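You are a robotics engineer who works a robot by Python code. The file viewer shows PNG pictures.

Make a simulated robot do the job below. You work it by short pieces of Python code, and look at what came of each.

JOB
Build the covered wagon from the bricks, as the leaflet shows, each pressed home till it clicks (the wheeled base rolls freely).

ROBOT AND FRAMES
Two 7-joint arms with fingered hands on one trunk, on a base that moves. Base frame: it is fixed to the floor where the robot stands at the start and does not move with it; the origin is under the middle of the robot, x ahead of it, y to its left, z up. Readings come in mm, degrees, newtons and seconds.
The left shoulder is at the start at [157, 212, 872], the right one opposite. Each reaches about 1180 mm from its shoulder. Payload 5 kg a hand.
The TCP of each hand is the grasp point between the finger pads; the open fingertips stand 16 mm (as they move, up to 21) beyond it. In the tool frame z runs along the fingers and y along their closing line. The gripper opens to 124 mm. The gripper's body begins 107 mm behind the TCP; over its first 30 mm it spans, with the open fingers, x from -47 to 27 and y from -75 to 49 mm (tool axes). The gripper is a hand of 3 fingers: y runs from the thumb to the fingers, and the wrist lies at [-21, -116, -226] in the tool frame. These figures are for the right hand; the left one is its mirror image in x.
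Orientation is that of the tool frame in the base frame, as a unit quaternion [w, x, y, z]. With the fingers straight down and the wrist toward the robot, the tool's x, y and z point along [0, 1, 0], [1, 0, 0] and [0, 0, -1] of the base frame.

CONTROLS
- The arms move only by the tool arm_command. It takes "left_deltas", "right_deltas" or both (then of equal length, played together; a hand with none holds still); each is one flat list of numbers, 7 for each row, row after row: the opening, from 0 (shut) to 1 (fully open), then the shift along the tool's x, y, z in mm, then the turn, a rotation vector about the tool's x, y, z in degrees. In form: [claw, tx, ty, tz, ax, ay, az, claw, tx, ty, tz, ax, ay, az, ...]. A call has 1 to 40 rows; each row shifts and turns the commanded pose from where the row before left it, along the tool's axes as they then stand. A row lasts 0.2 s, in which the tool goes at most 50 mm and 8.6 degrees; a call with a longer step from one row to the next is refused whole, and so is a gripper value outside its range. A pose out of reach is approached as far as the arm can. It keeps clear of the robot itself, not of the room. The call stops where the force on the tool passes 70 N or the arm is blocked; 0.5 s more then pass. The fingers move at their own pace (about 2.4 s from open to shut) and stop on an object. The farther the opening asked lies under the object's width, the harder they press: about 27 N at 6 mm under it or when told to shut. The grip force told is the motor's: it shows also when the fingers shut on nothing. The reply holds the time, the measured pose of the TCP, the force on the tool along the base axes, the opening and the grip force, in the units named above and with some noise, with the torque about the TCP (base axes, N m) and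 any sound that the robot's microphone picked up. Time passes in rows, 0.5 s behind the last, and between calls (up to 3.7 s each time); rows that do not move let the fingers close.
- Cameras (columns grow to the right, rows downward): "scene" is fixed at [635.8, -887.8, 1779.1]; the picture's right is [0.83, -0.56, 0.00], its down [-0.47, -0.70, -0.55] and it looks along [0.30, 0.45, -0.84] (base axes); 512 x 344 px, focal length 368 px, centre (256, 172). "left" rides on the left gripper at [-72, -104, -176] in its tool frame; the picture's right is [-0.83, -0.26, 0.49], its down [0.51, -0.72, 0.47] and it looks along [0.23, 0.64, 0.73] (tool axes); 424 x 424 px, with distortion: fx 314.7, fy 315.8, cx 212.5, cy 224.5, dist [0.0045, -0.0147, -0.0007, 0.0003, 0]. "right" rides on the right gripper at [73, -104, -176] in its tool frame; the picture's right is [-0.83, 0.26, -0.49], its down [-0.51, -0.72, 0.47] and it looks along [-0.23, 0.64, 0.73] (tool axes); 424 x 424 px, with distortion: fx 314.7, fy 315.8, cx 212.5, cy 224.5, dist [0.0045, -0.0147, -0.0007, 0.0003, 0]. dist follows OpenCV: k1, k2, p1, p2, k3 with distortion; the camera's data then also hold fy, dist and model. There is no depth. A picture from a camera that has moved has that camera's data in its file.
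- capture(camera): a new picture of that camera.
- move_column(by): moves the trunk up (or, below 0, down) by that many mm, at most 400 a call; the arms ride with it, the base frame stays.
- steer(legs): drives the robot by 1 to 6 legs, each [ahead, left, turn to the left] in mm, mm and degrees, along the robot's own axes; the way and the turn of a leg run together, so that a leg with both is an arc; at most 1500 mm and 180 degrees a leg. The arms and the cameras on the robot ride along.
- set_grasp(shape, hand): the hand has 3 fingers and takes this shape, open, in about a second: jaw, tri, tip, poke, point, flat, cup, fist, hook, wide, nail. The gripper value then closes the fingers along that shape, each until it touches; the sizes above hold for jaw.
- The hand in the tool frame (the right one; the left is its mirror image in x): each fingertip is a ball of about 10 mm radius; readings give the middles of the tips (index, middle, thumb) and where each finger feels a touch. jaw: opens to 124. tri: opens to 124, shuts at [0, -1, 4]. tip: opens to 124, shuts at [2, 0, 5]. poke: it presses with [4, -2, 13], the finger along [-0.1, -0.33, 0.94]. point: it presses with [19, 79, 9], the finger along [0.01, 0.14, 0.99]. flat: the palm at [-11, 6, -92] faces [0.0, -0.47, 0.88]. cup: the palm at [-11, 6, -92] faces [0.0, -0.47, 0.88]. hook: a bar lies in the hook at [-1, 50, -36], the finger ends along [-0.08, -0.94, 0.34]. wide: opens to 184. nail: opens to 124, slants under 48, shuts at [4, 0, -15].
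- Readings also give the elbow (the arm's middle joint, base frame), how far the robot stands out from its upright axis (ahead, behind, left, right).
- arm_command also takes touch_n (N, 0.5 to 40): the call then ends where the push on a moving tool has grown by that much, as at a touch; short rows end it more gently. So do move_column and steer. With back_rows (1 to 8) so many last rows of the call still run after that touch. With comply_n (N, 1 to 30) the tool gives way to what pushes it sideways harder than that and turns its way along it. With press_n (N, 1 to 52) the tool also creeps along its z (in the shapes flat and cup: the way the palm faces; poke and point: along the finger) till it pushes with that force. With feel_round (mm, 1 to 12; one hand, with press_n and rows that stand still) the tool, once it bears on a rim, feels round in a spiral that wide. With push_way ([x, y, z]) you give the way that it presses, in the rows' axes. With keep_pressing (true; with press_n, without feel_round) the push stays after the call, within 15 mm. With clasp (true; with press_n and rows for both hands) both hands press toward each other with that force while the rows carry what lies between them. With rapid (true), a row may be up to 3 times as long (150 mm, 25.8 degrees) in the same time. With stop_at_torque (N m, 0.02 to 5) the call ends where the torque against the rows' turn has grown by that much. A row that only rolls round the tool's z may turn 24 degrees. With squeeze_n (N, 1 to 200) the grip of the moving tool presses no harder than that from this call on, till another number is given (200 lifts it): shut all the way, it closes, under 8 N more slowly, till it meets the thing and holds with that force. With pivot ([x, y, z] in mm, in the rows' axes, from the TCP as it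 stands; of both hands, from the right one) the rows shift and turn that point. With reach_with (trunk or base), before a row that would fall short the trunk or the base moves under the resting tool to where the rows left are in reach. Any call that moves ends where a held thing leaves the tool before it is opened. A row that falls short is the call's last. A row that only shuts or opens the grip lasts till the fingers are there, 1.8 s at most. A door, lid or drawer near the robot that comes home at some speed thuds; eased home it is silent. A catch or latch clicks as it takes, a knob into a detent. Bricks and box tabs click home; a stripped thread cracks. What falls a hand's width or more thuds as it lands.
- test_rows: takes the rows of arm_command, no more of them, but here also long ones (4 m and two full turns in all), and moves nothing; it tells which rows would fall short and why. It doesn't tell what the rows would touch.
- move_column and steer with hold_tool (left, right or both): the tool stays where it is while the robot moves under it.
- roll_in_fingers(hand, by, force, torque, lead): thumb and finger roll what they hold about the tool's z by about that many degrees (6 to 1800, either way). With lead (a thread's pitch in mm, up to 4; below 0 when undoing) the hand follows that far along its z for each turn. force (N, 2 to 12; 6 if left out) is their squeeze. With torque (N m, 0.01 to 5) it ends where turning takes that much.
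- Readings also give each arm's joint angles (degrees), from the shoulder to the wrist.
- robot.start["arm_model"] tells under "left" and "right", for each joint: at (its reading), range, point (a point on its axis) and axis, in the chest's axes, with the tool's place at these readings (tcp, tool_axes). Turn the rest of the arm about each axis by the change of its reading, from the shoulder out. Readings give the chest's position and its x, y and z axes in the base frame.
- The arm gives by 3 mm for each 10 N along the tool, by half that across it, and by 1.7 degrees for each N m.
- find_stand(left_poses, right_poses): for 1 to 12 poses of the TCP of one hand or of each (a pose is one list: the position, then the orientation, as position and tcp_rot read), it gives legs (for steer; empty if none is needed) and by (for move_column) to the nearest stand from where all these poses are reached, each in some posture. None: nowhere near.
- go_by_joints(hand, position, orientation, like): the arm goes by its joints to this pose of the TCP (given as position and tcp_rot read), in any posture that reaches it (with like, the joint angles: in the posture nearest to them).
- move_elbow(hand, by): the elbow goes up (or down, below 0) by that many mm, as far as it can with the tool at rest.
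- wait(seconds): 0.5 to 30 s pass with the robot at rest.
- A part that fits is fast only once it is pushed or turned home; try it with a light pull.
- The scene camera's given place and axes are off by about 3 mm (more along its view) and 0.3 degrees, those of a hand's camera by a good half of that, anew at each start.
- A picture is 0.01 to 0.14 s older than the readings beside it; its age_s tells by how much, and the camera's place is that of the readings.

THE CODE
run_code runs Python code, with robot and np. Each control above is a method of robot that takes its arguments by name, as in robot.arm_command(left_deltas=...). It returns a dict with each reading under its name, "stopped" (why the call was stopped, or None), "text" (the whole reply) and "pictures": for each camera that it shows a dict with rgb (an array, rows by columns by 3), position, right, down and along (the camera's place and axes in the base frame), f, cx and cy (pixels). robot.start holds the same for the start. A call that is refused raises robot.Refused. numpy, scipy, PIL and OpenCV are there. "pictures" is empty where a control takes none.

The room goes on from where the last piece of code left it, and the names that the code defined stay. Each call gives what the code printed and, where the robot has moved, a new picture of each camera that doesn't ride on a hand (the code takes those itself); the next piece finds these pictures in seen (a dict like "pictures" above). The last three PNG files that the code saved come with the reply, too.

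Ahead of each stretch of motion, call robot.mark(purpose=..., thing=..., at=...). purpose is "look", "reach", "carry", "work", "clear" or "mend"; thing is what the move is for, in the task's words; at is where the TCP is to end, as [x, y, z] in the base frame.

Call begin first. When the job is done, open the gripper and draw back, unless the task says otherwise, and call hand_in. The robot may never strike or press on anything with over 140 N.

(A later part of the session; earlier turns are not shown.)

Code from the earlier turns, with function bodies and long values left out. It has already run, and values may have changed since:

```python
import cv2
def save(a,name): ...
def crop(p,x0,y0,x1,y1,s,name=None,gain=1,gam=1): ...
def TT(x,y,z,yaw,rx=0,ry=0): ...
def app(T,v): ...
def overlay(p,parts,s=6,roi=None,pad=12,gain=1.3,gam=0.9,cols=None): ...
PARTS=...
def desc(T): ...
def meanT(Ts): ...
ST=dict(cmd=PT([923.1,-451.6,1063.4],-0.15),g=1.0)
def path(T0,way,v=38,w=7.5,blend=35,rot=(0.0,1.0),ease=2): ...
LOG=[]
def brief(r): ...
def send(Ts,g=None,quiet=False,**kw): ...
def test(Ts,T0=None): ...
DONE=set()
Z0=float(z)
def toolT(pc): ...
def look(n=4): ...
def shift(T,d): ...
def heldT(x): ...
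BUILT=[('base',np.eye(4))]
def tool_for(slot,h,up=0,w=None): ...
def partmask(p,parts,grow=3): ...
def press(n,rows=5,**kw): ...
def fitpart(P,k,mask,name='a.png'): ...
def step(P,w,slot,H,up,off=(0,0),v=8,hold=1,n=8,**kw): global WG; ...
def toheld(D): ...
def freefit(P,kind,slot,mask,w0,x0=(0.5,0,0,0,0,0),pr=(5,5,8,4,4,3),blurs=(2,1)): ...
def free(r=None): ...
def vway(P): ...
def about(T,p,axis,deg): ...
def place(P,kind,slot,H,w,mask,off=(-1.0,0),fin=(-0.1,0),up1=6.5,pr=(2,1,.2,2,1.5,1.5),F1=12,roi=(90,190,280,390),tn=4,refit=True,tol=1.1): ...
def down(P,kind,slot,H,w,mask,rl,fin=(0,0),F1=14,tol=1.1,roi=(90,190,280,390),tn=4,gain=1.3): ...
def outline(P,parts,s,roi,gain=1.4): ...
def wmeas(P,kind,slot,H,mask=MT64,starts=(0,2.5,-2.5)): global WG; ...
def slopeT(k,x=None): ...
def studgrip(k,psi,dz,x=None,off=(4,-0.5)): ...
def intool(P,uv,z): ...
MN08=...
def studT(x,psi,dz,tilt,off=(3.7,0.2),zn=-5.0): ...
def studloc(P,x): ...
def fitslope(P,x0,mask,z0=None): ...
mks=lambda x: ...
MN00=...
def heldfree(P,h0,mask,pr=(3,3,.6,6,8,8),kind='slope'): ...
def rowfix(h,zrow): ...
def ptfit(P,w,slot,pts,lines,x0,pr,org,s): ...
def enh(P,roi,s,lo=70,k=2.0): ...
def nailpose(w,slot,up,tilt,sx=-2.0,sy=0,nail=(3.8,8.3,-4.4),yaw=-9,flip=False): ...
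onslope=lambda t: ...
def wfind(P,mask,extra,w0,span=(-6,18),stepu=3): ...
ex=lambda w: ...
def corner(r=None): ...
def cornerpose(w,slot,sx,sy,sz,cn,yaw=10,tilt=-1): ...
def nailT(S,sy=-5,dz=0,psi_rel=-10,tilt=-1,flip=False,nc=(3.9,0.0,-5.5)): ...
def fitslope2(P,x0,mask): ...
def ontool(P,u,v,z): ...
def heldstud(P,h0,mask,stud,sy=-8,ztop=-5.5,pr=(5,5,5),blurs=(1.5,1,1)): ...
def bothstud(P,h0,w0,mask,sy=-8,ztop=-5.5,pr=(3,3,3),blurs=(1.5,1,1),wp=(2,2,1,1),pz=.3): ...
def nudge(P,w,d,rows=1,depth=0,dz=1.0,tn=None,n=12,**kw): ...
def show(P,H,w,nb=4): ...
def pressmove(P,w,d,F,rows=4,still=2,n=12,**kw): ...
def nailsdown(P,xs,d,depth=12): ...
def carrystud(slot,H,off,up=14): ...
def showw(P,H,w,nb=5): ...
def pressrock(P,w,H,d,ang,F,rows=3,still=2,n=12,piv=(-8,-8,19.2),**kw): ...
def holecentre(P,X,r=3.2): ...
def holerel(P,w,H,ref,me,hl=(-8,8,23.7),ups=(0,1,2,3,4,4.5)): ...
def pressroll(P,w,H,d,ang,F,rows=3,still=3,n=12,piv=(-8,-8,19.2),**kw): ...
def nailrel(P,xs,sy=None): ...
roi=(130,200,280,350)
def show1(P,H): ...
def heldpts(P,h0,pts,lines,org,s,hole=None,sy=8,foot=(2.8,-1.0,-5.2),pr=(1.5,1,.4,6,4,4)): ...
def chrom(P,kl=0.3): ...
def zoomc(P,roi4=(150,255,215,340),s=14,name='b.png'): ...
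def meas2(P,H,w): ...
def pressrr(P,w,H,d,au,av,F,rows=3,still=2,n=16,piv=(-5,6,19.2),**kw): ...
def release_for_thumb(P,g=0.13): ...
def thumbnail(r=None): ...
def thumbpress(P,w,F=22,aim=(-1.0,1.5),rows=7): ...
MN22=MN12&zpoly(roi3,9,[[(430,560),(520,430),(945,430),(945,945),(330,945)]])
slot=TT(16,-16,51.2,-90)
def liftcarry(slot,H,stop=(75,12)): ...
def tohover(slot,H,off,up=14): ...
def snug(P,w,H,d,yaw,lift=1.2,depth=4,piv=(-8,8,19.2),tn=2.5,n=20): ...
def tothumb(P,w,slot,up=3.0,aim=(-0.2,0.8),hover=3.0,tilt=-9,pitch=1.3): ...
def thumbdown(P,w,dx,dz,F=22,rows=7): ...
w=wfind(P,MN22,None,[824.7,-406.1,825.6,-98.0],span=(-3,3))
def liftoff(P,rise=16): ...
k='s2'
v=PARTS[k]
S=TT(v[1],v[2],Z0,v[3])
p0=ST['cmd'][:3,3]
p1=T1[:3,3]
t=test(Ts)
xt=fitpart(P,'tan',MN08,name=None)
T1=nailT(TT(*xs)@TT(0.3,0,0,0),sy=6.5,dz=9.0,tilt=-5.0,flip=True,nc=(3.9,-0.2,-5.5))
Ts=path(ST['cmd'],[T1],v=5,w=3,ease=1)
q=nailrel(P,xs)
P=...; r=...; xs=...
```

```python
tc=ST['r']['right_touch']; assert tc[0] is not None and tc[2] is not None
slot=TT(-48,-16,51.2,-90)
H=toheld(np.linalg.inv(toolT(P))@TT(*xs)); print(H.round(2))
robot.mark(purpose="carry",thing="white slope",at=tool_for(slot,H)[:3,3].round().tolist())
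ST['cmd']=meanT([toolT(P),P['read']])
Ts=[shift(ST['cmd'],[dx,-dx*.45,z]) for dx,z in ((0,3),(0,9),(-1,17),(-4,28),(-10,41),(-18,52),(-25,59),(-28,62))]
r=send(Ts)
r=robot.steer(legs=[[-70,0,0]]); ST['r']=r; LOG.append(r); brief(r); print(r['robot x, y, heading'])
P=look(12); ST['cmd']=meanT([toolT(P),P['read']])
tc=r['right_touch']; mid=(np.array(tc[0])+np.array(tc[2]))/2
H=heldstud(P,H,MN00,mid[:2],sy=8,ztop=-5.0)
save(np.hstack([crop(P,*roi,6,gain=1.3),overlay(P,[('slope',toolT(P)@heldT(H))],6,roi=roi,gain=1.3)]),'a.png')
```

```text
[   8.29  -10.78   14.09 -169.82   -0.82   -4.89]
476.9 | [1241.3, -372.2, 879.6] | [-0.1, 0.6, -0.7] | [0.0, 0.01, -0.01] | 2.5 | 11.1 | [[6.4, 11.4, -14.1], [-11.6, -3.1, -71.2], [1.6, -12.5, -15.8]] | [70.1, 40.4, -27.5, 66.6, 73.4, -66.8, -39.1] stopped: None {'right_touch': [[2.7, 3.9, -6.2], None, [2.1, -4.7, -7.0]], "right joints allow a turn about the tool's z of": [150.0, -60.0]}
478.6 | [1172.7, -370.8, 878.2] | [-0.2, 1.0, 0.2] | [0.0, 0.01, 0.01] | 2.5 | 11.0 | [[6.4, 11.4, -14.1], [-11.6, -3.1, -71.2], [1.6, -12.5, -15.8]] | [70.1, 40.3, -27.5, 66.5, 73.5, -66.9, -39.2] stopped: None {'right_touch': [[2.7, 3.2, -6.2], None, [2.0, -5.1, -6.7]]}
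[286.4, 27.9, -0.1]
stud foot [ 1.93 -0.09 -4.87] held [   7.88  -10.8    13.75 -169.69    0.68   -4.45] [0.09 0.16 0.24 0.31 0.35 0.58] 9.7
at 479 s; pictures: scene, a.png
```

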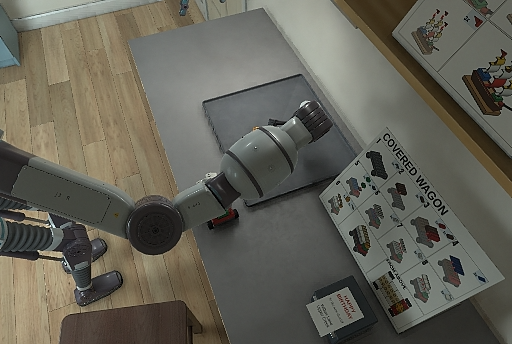

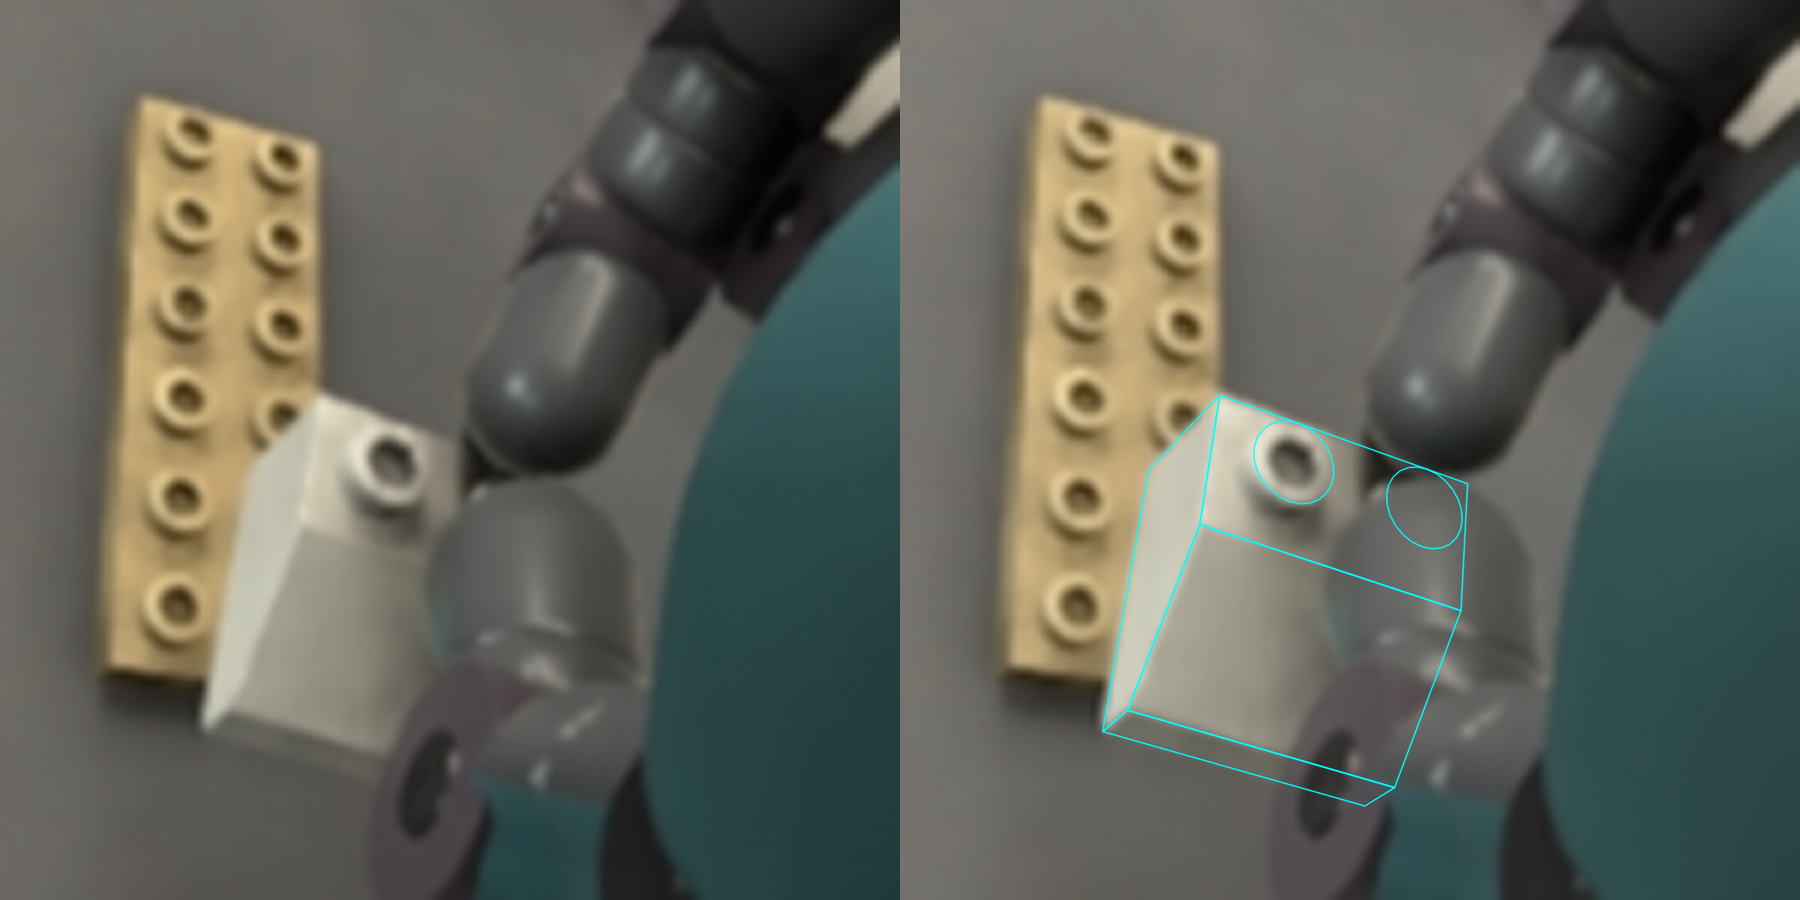

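```python
xt2=fitpart(P,'tan',MN00&partmask(P,[('slope',toolT(P)@heldT(H))]),name=None)
assert np.hypot(*(xt2[:2]-xt[:2]))<4
Href=H.copy(); Pref=P
P=carrystud(slot,H,(-5.5,-5.5),15)
w,rl=wmeas(P,'slope',slot,H,MN00)
h1,_=bothstud(chrom(P,.7),H,w,MN00,sy=8,ztop=-5.0,pr=(3,1.5,1.5))
h2,_=bothstud(P,H,w,MN00,sy=8,ztop=-5.0,pr=(3,1.5,1.5))
show1(P,h2); zoomc(P)
```

```text
tan [1198.  -322.3   59.1] -> [1198.76 -321.06   59.13] [0.04 0.04 0.08] 8.6
14 [ 816.86 -359.98  906.31  -18.43   -4.26    1.47]
482.0 | [816.3, -357.8, 906.9] | [-0.8, 0.4, -0.2] | [0.0, 0.0, 0.0] | 2.5 | 11.0 | [[6.4, 11.4, -14.1], [-11.6, -3.1, -71.2], [2.3, -11.9, -16.4]] | [9.6, 64.2, 2.0, 138.0, 27.8, -77.6, 61.6] stopped: None {'right_touch': [[2.1, 2.9, -6.0], None, [1.3, -4.5, -7.6]], "right joints allow a turn about the tool's z of": [40.0, -250.0]}
[ 815.65 -358.86  906.5   -18.24   -4.37    1.37]
wagon [ 824.67 -403.1   827.85  -98.05] [7.9, 8.6, 8.3] rel [-4.33 -7.25 13.11  0.09 -0.11  0.16]
wagon [ 825.9  -403.93  824.61  -97.89] foot [ 1.9  -0.14 -4.93] held [   7.9   -11.03   13.57 -169.08    0.15   -4.72] [0.23 0.32 0.29 0.95 0.94 1.1 ] 21.6 
   rel [-5.11 -8.69 16.51 -0.18  0.36  0.64]
wagon [ 825.17 -403.39  827.07  -97.95] foot [ 1.81 -0.14 -4.91] held [   7.78  -10.68   13.8  -168.85    0.31   -3.58] [0.13 0.16 0.26 0.48 0.68 0.55] 8.2 
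   rel [-4.47 -7.6  13.85  0.97  0.2   0.91]
at 482 s; pictures: scene, a.png, b.png
```

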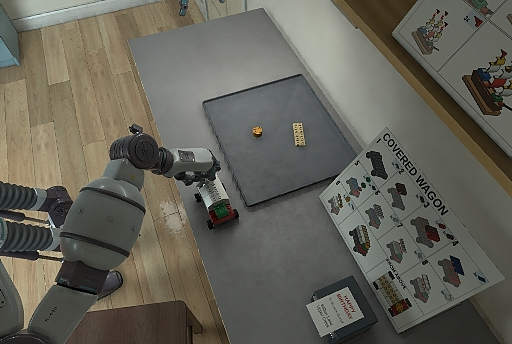

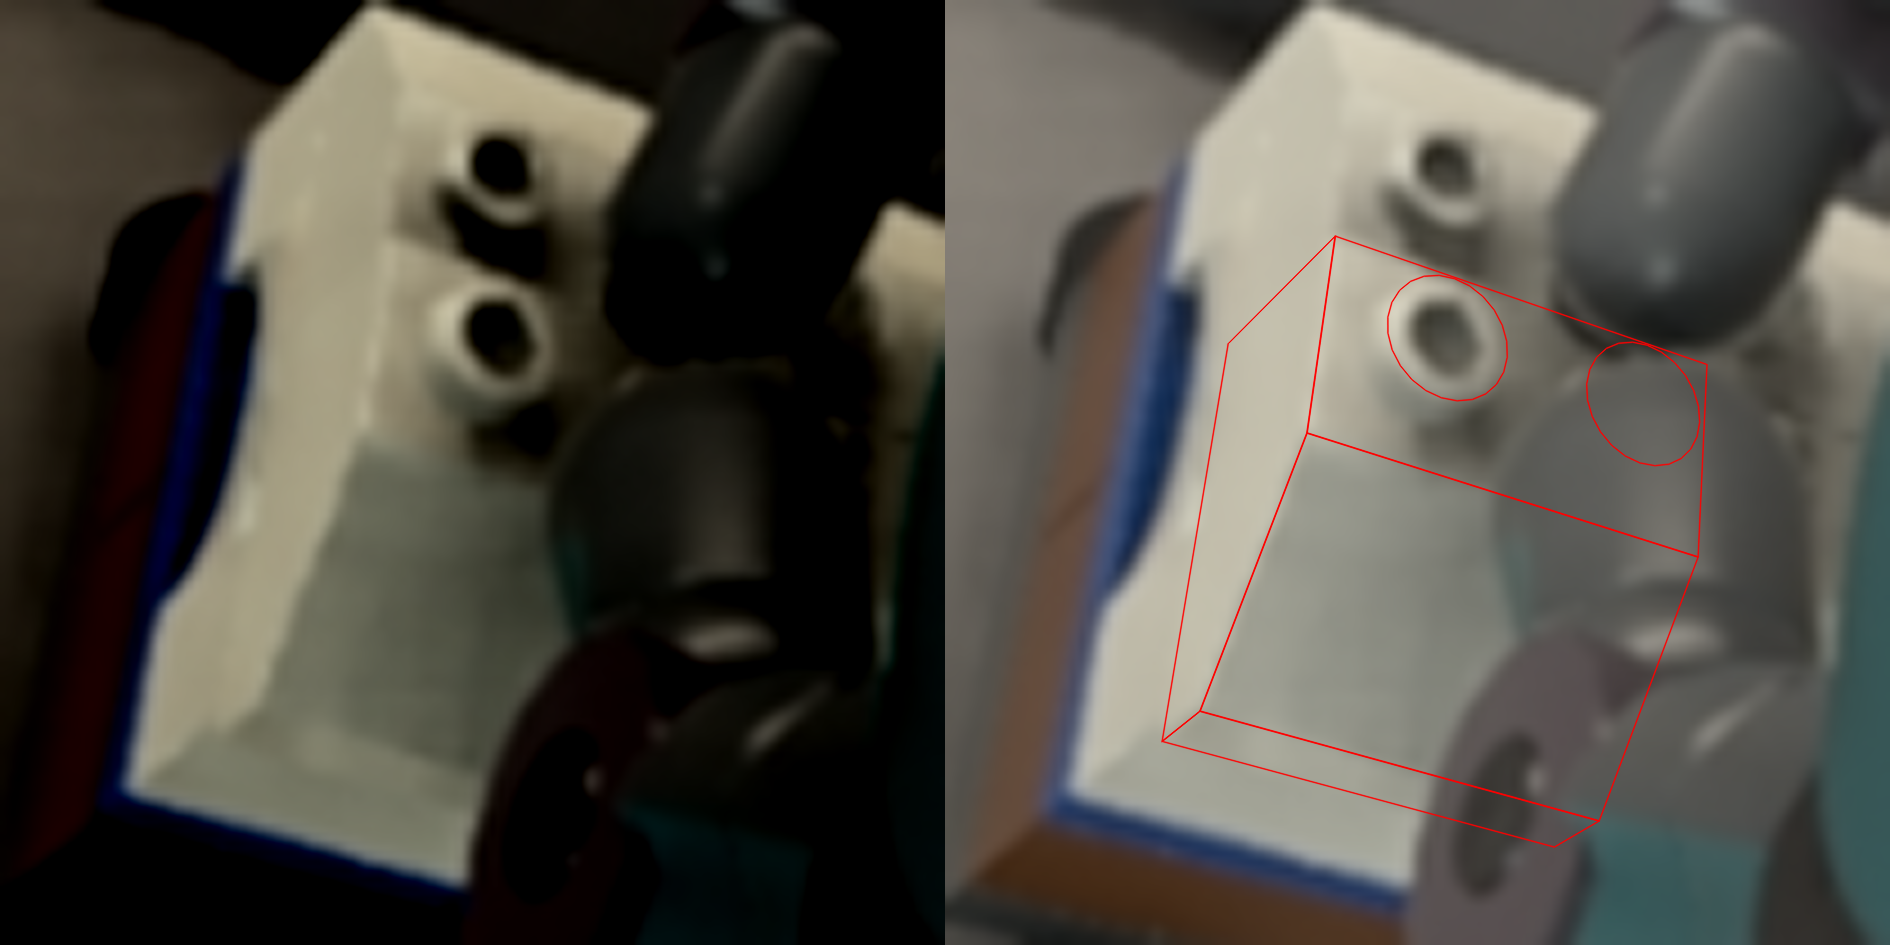

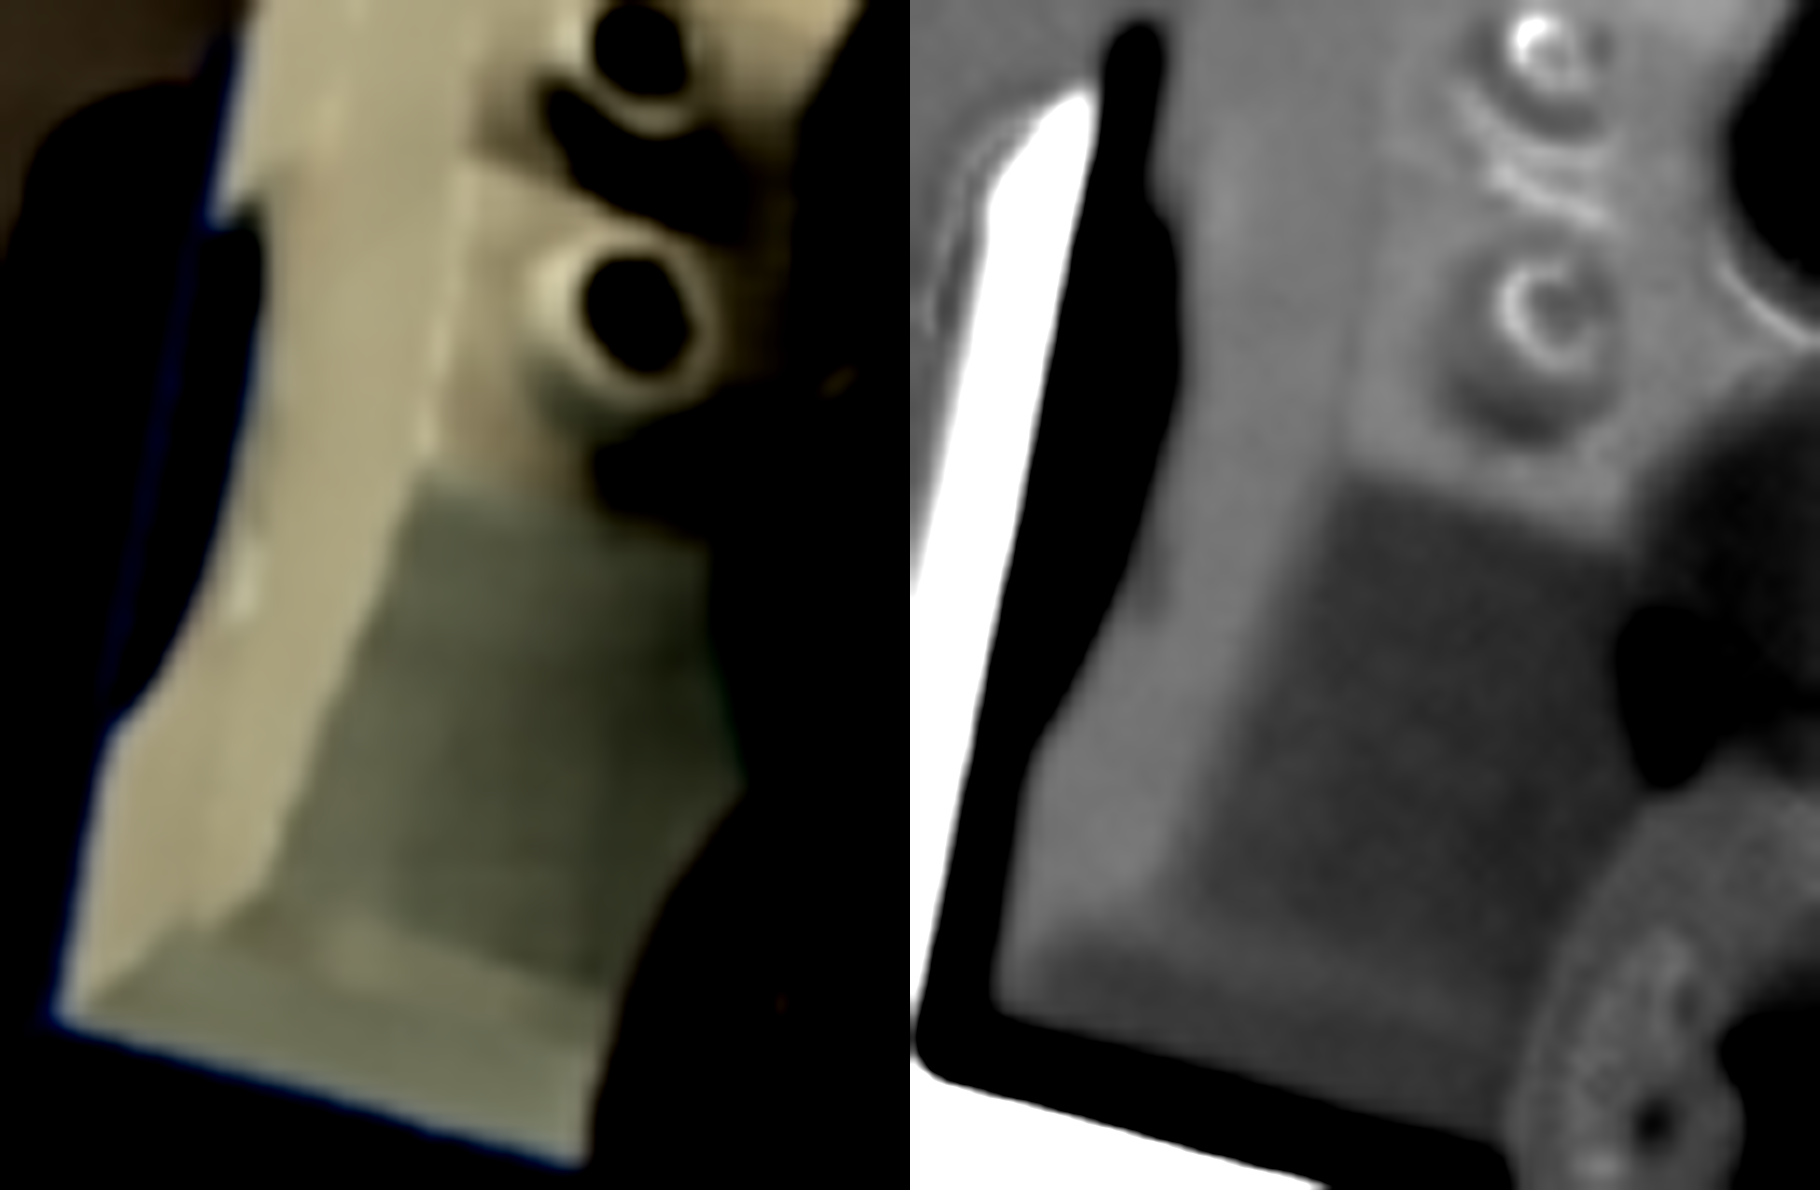

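```python
H=(h2+Href)/2
w0=np.array([825.3,-403.5,826.3,-98.0])
h2,w=bothstud(P,H,w0,MN00,sy=8,ztop=-5.0,pr=(2,1,1),wp=(3,3,.3,1)); H=(H+h2)/2
robot.mark(purpose="work",thing="white slope",at=tool_for(slot,H,0,w)[:3,3].round().tolist())
P=step(P,w,slot,H,8.3,off=(-2.0,-2.3),v=3,n=20)
w0=w.copy(); w0[2]=826.0+(toolT(P)[2,3]-P['read'][2,3])/2
h2,w=bothstud(P,H,w0,MN00,sy=8,ztop=-5.0,pr=(2,1,1),wp=(3,3,.5,1)); print(P['read'][:3,3],toolT(P)[:3,3].round(1))
holerel(P,w,h2,(-56,8,74.9),(-56,-8,74.9),hl=(-8,-8,23.7),ups=(6,7,8,9))
show1(P,h2); zoomc(P)
```

```text
wagon [ 825.24 -403.47  826.79  -98.01] foot [ 1.76 -0.03 -4.78] held [   7.71  -10.47   13.99 -168.92    0.45   -3.3 ] [0.14 0.19 0.27 0.41 0.63 0.55] 8.1 
   rel [-4.42 -7.52 13.94  1.25  0.06  0.89]
483.1 | [821.4, -362.5, 900.7] | [0.3, -1.2, -0.9] | [0.03, 0.01, -0.01] | 2.5 | 10.9 | [[6.4, 11.4, -14.1], [-11.6, -3.1, -71.2], [2.3, -11.9, -16.4]] | [11.1, 63.9, 0.6, 136.8, 27.8, -78.4, 61.7] stopped: None {'right_touch': [[1.9, 4.9, -6.9], None, [1.9, -5.8, -7.1]], "right joints allow a turn about the tool's z of": [40.0, -250.0]}
wagon [ 824.01 -401.97  826.94  -98.14] foot [ 1.98 -0.21 -4.81] held [   8.02  -10.98   13.74 -168.97    0.03   -4.27] [0.11 0.14 0.25 0.39 0.44 0.44] 8.0 
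   rel [-0.47 -1.65  8.01 -0.49  0.16 -0.13]
[ 821.4 -362.5  900.7] [ 820.2 -362.6  900.4]
[[1.0, 1.6, 6.0], [0.6, 1.0, 7.0], [0.1, 0.4, 8.0], [-0.4, -0.3, 9.0]]
at 483 s; pictures: scene, a.png, b.png
```

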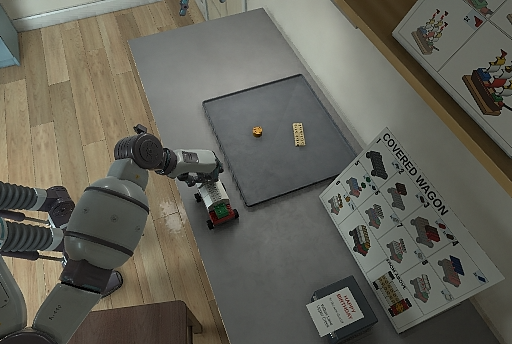

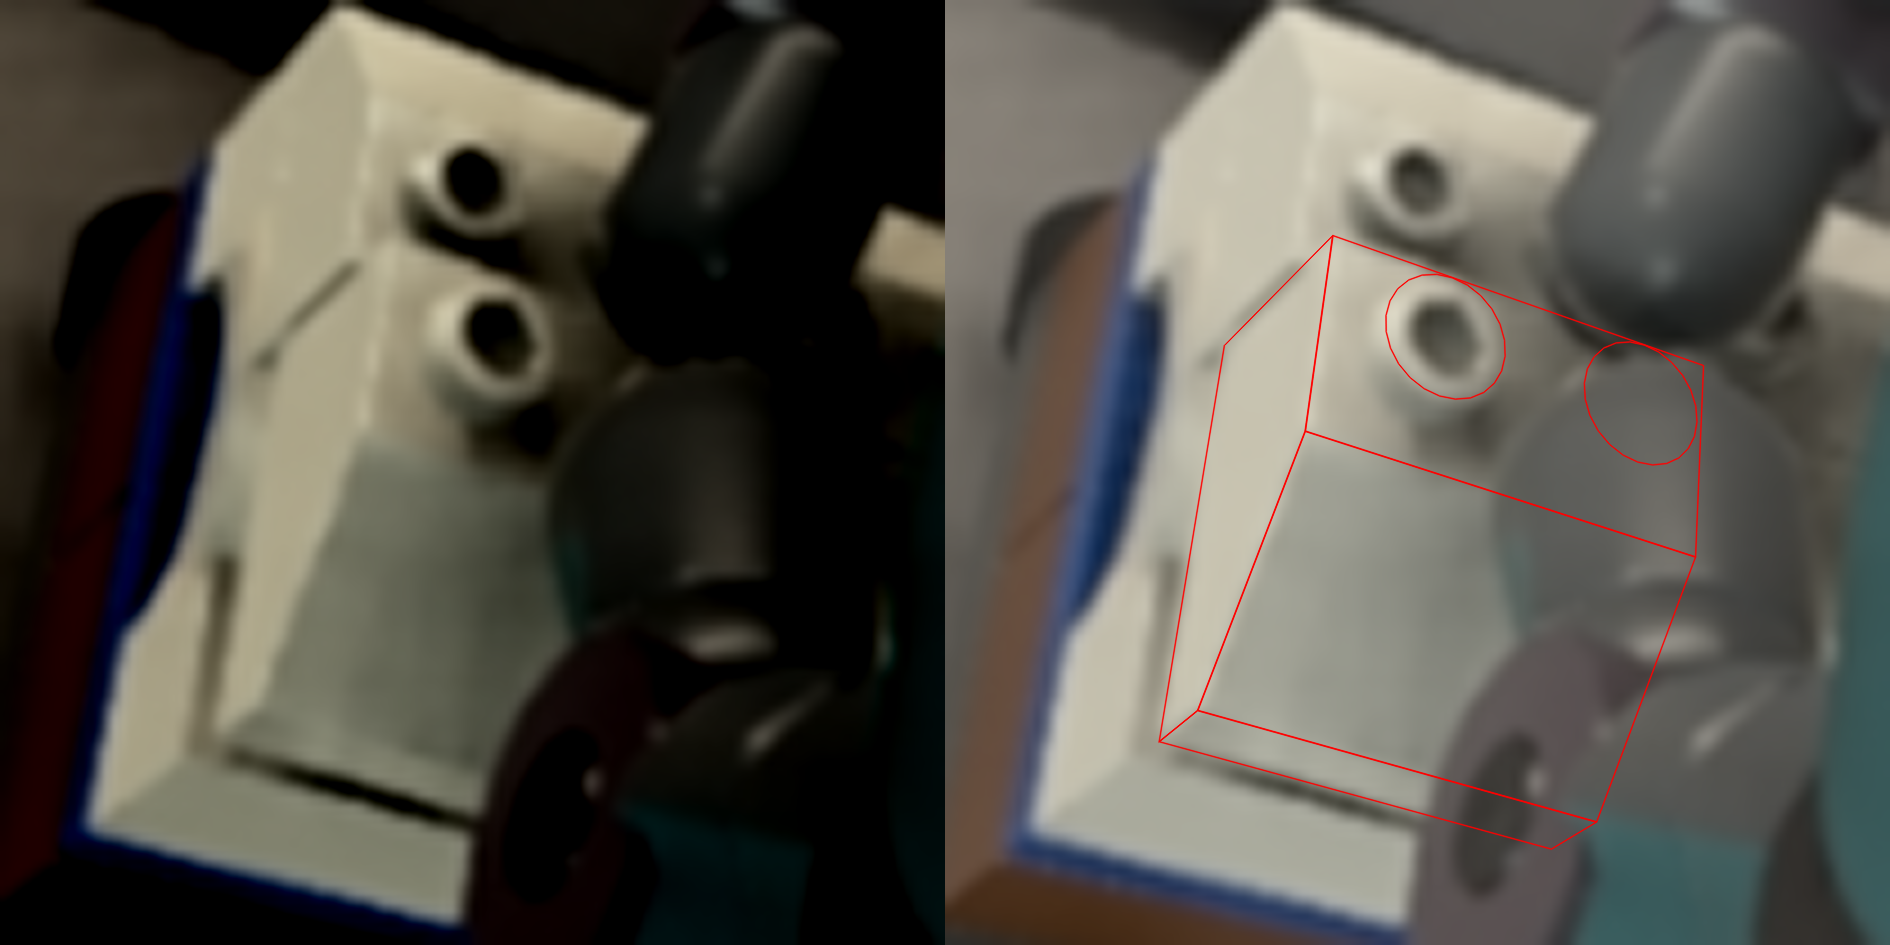

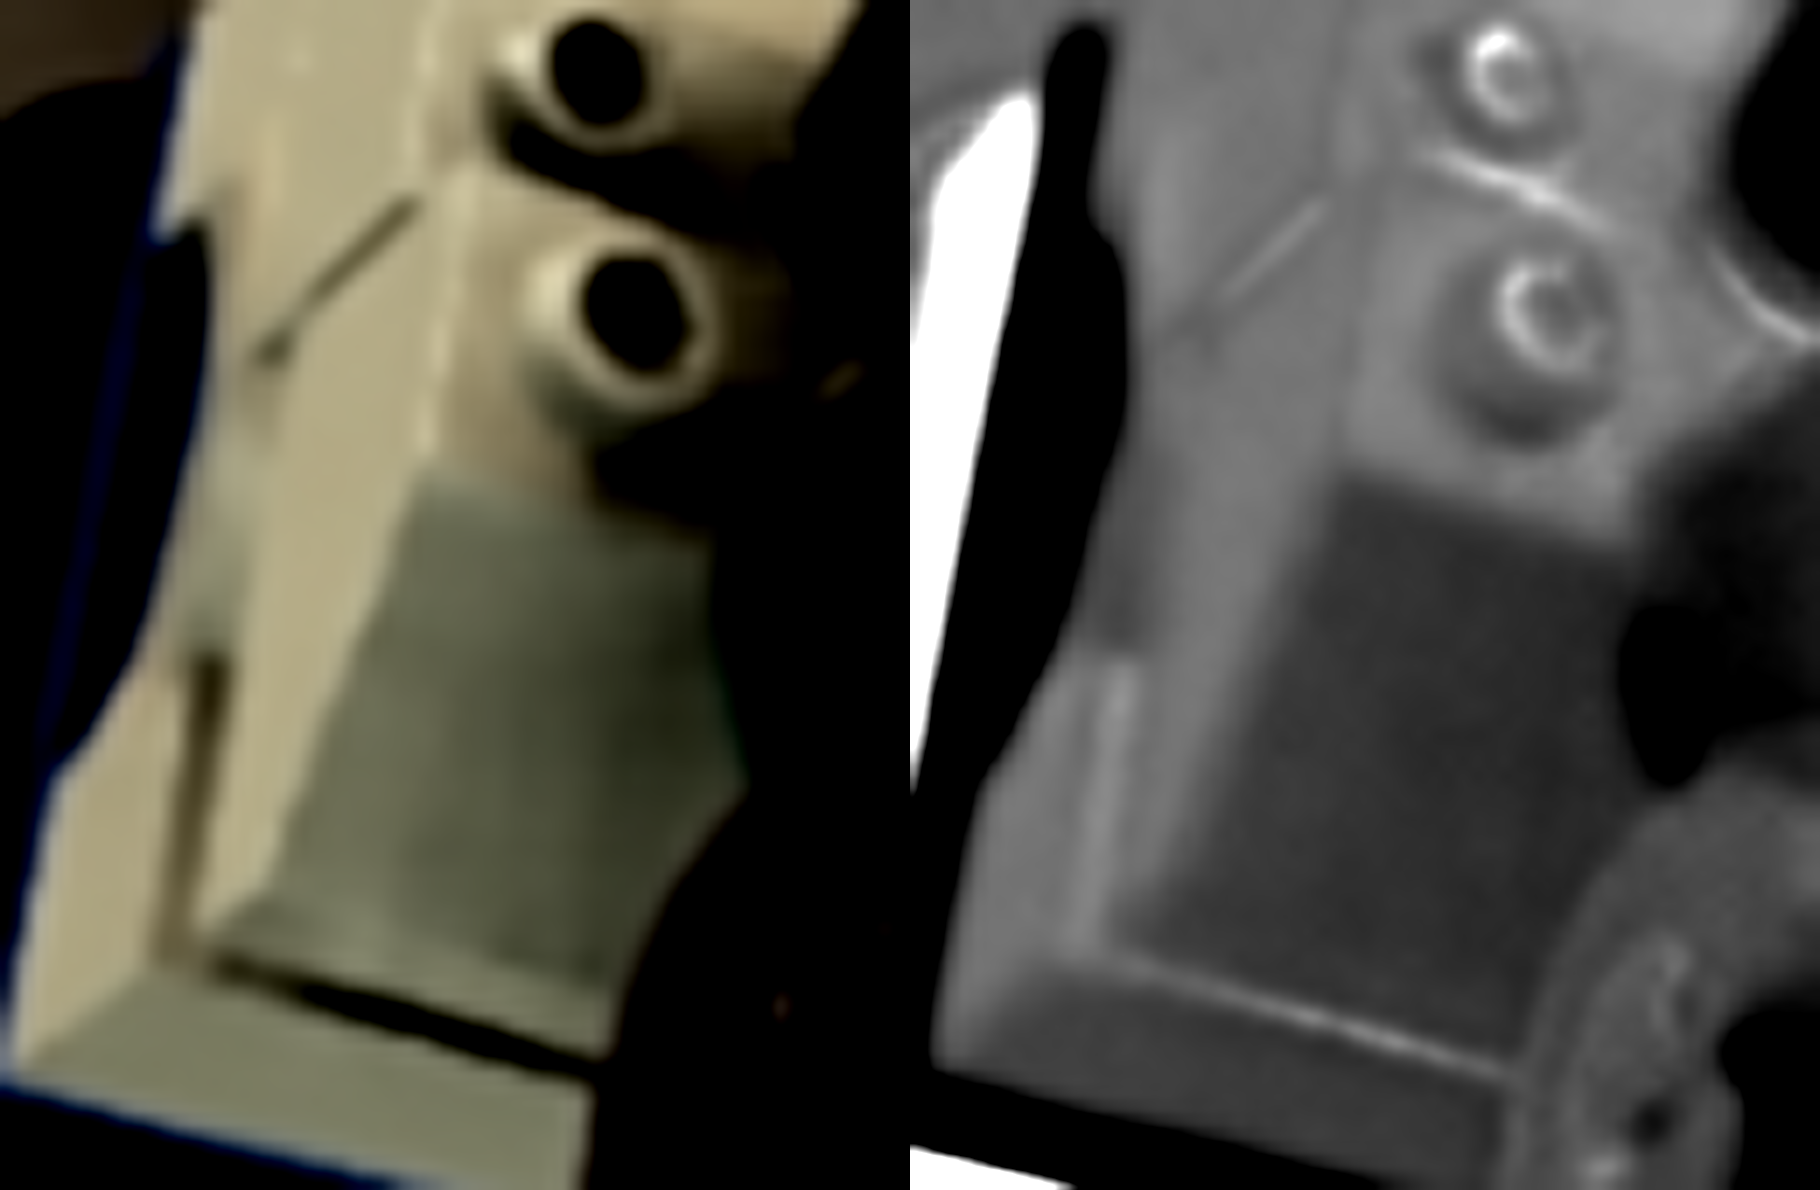

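```python
H=h2.copy()
P=nudge(P,w,(0.9,1.8,-1.0),rows=3,depth=7,dz=1.0,tn=2.5,n=20)
w0=w.copy(); w0[2]=826.3+(toolT(P)[2,3]-P['read'][2,3])/2; WG=w0.copy()
w,rl=wmeas(P,'slope',slot,H,MN00)
h2,w=bothstud(P,H,w,MN00,sy=8,ztop=-5.0,pr=(2,1.5,1.5),wp=(3,3,.7,1))
show1(P,h2); zoomc(P)
```

```text
485.6 | [821.8, -364.1, 894.4] | [0.4, -0.2, 0.5] | [0.04, -0.01, 0.0] | 2.2 | 11.2 | [[6.4, 11.4, -14.1], [-11.6, -3.1, -71.2], [2.3, -11.9, -16.4]] | [11.1, 63.6, 0.2, 136.3, 27.2, -77.9, 61.5] stopped: stopped in row 10 (right hand): the force on the tool changed by as much as was asked; the commanded pose now lies on the row's line, as far along as the tool got {'right_touch': [[2.4, 3.8, -5.8], None, [2.4, -4.5, -6.1]], "right joints allow a turn about the tool's z of": [40.0, -250.0], 'stopped in row 10 (right hand)': "the force on the tool changed by as much as was asked; the commanded pose now lies on the row's line, as far along as the tool got"}
wagon [ 824.22 -403.95  825.64  -98.11] [8.2, 7.9, 19.6] rel [-0.33 -0.71  3.32 -0.42  0.24 -0.14]
wagon [ 824.32 -404.01  825.58  -98.03] foot [ 1.93 -0.27 -4.81] held [   7.96  -10.96   13.79 -169.19    0.23   -4.15] [0.1  0.16 0.25 0.43 0.32 0.55] 8.1 
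   rel [-0.34 -0.75  3.33 -0.29  0.06 -0.44]
at 486 s; pictures: scene, a.png, b.png
```

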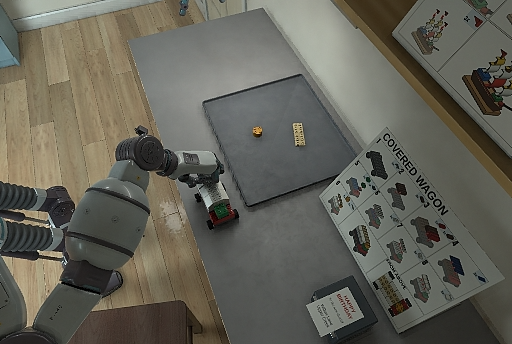

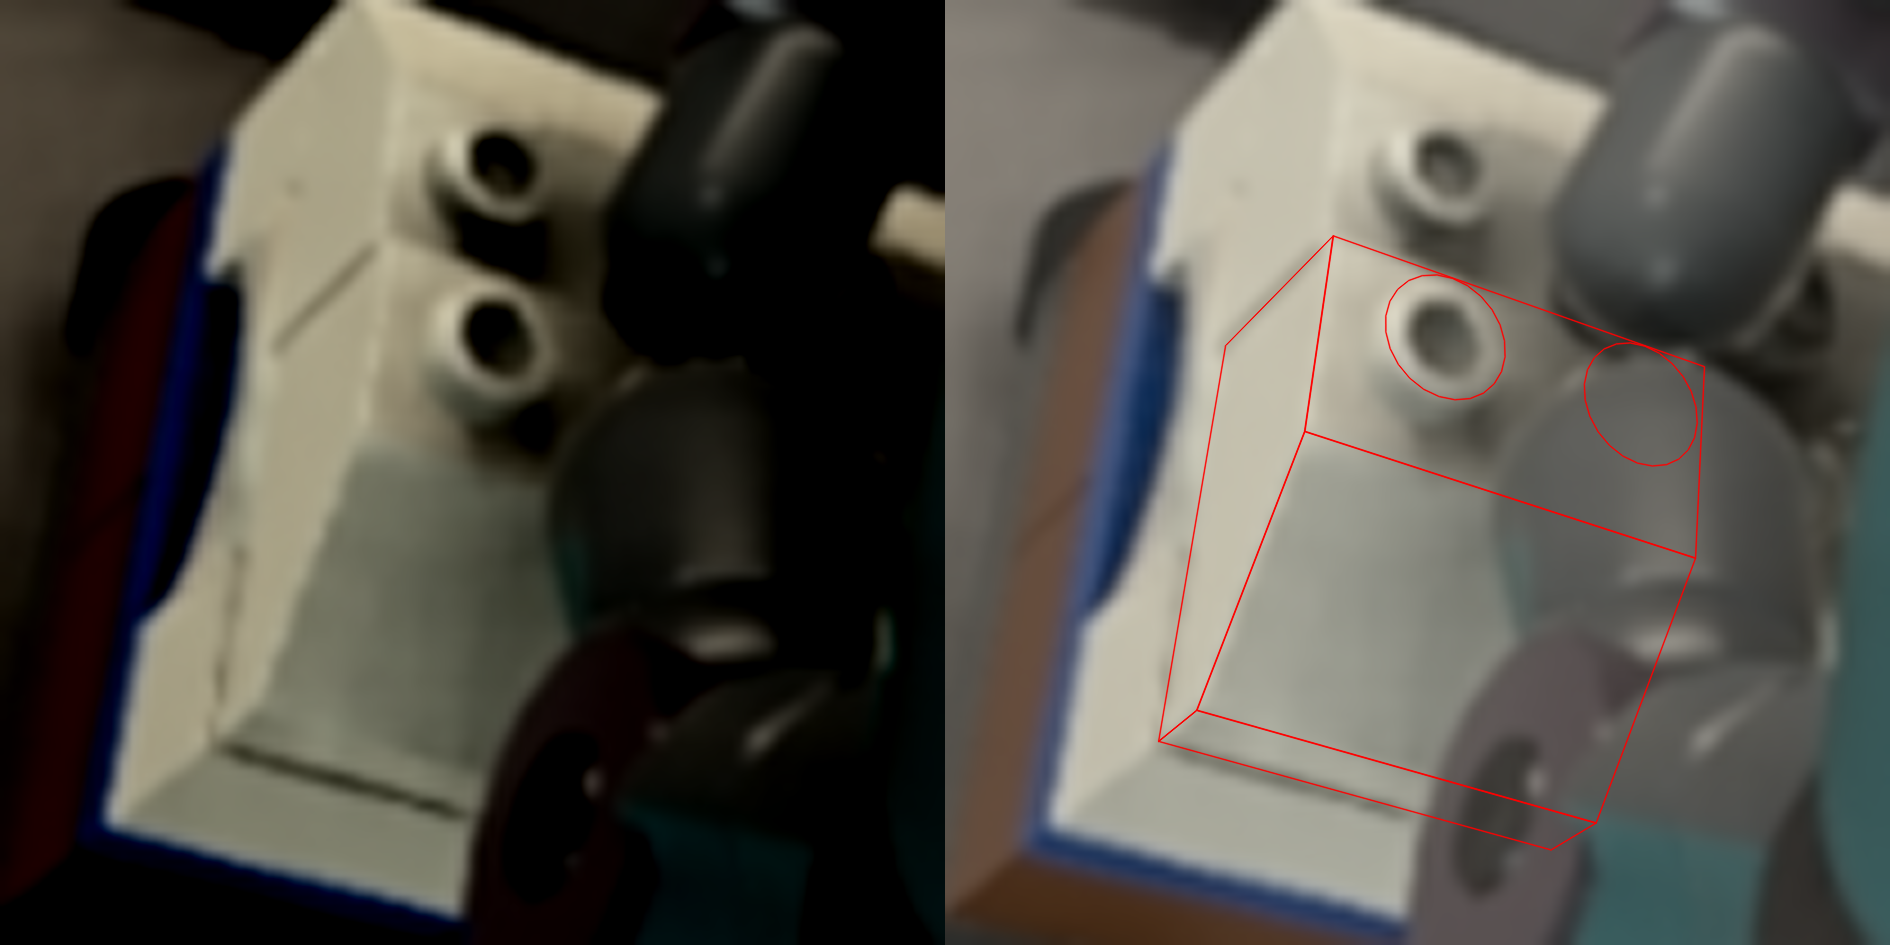

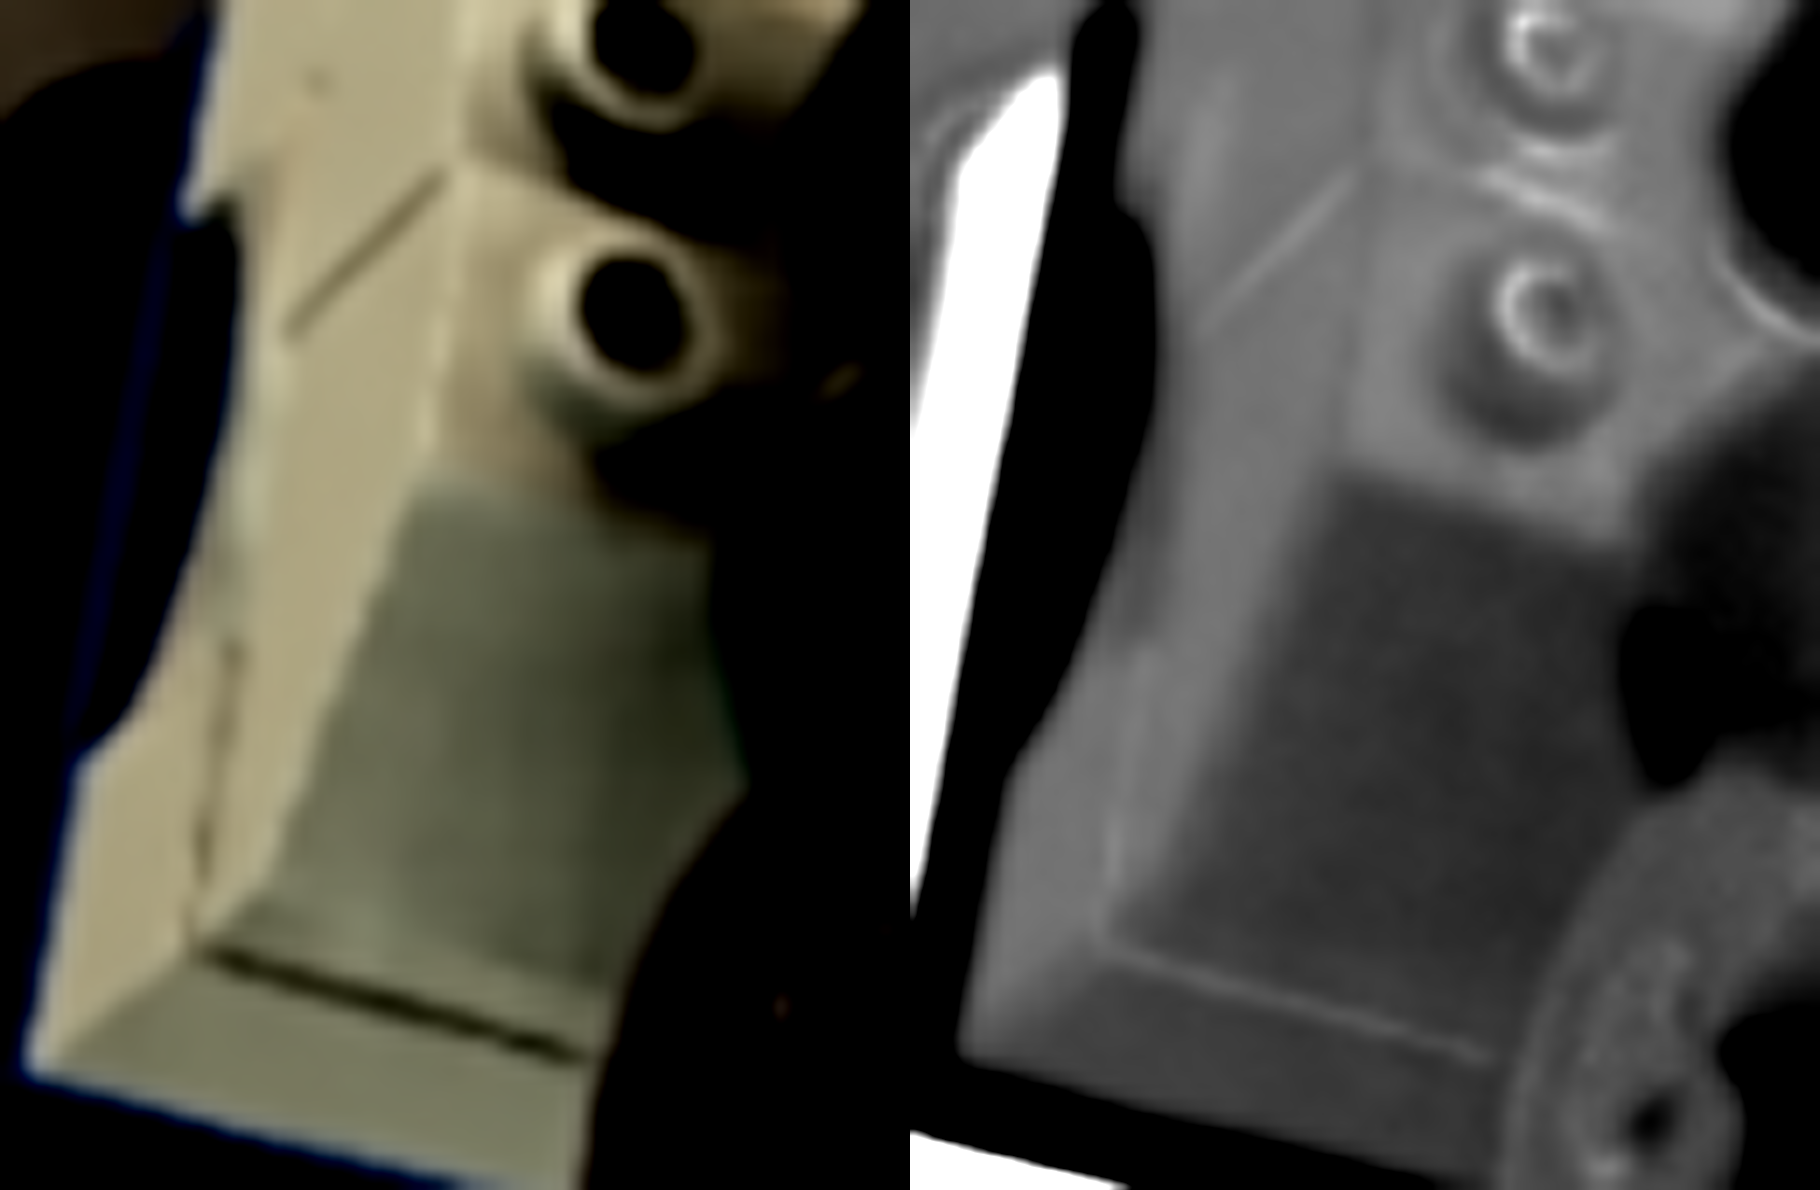

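```python
P=tothumb(P,w,slot,up=2.8,aim=(-1.2,2.8),hover=2.5)
WG=w.copy()
x,mkp=freefit(P,'slope',slot,MN22,w,x0=(2.7,0,0,0,0,0),pr=(.7,1.5,1.5,.3,.3,.5),blurs=(1.5,1))
w=x[:4]; H=toheld(np.linalg.inv(toolT(P))@mkp(x)[-1][1])
print('thumb nail on slope',onslope(thumbnail()),'index tip',onslope(ST['r']['right_fingertips'][0]))
show1(P,H)
```

```text
488.2 | [833.6, -364.5, 900.5] | [0.6, 1.0, 0.2] | [0.01, -0.02, 0.03] | 26.2 | 0.0 | [[5.2, 24.3, -14.1], [-12.6, -4.8, -57.0], [3.2, -23.8, -15.7]] | [8.9, 62.4, 1.4, 136.6, 22.3, -73.9, 61.4] stopped: None {"right joints allow a turn about the tool's z of": [50.0, -260.0]}
[ 821.26 -364.87  894.44  -19.32   -3.73    1.01] [ 832.04 -366.08  898.79  -18.03   -9.      1.3 ] [ 833.61 -364.99  899.98  -18.26   -8.71    1.71] []
wagon [ 825.09 -403.15  826.58  -98.04] up,roll,pitch,du,dv,yaw [ 2.   -0.13  0.79 -0.29  0.2  -0.13] [0.33 0.57 0.42 0.14 0.17 0.34] 7.1
thumb nail on slope [-2.6  2.  24.6] index tip [-41.5   8.2  40. ]
at 488 s; pictures: scene, a.png
```

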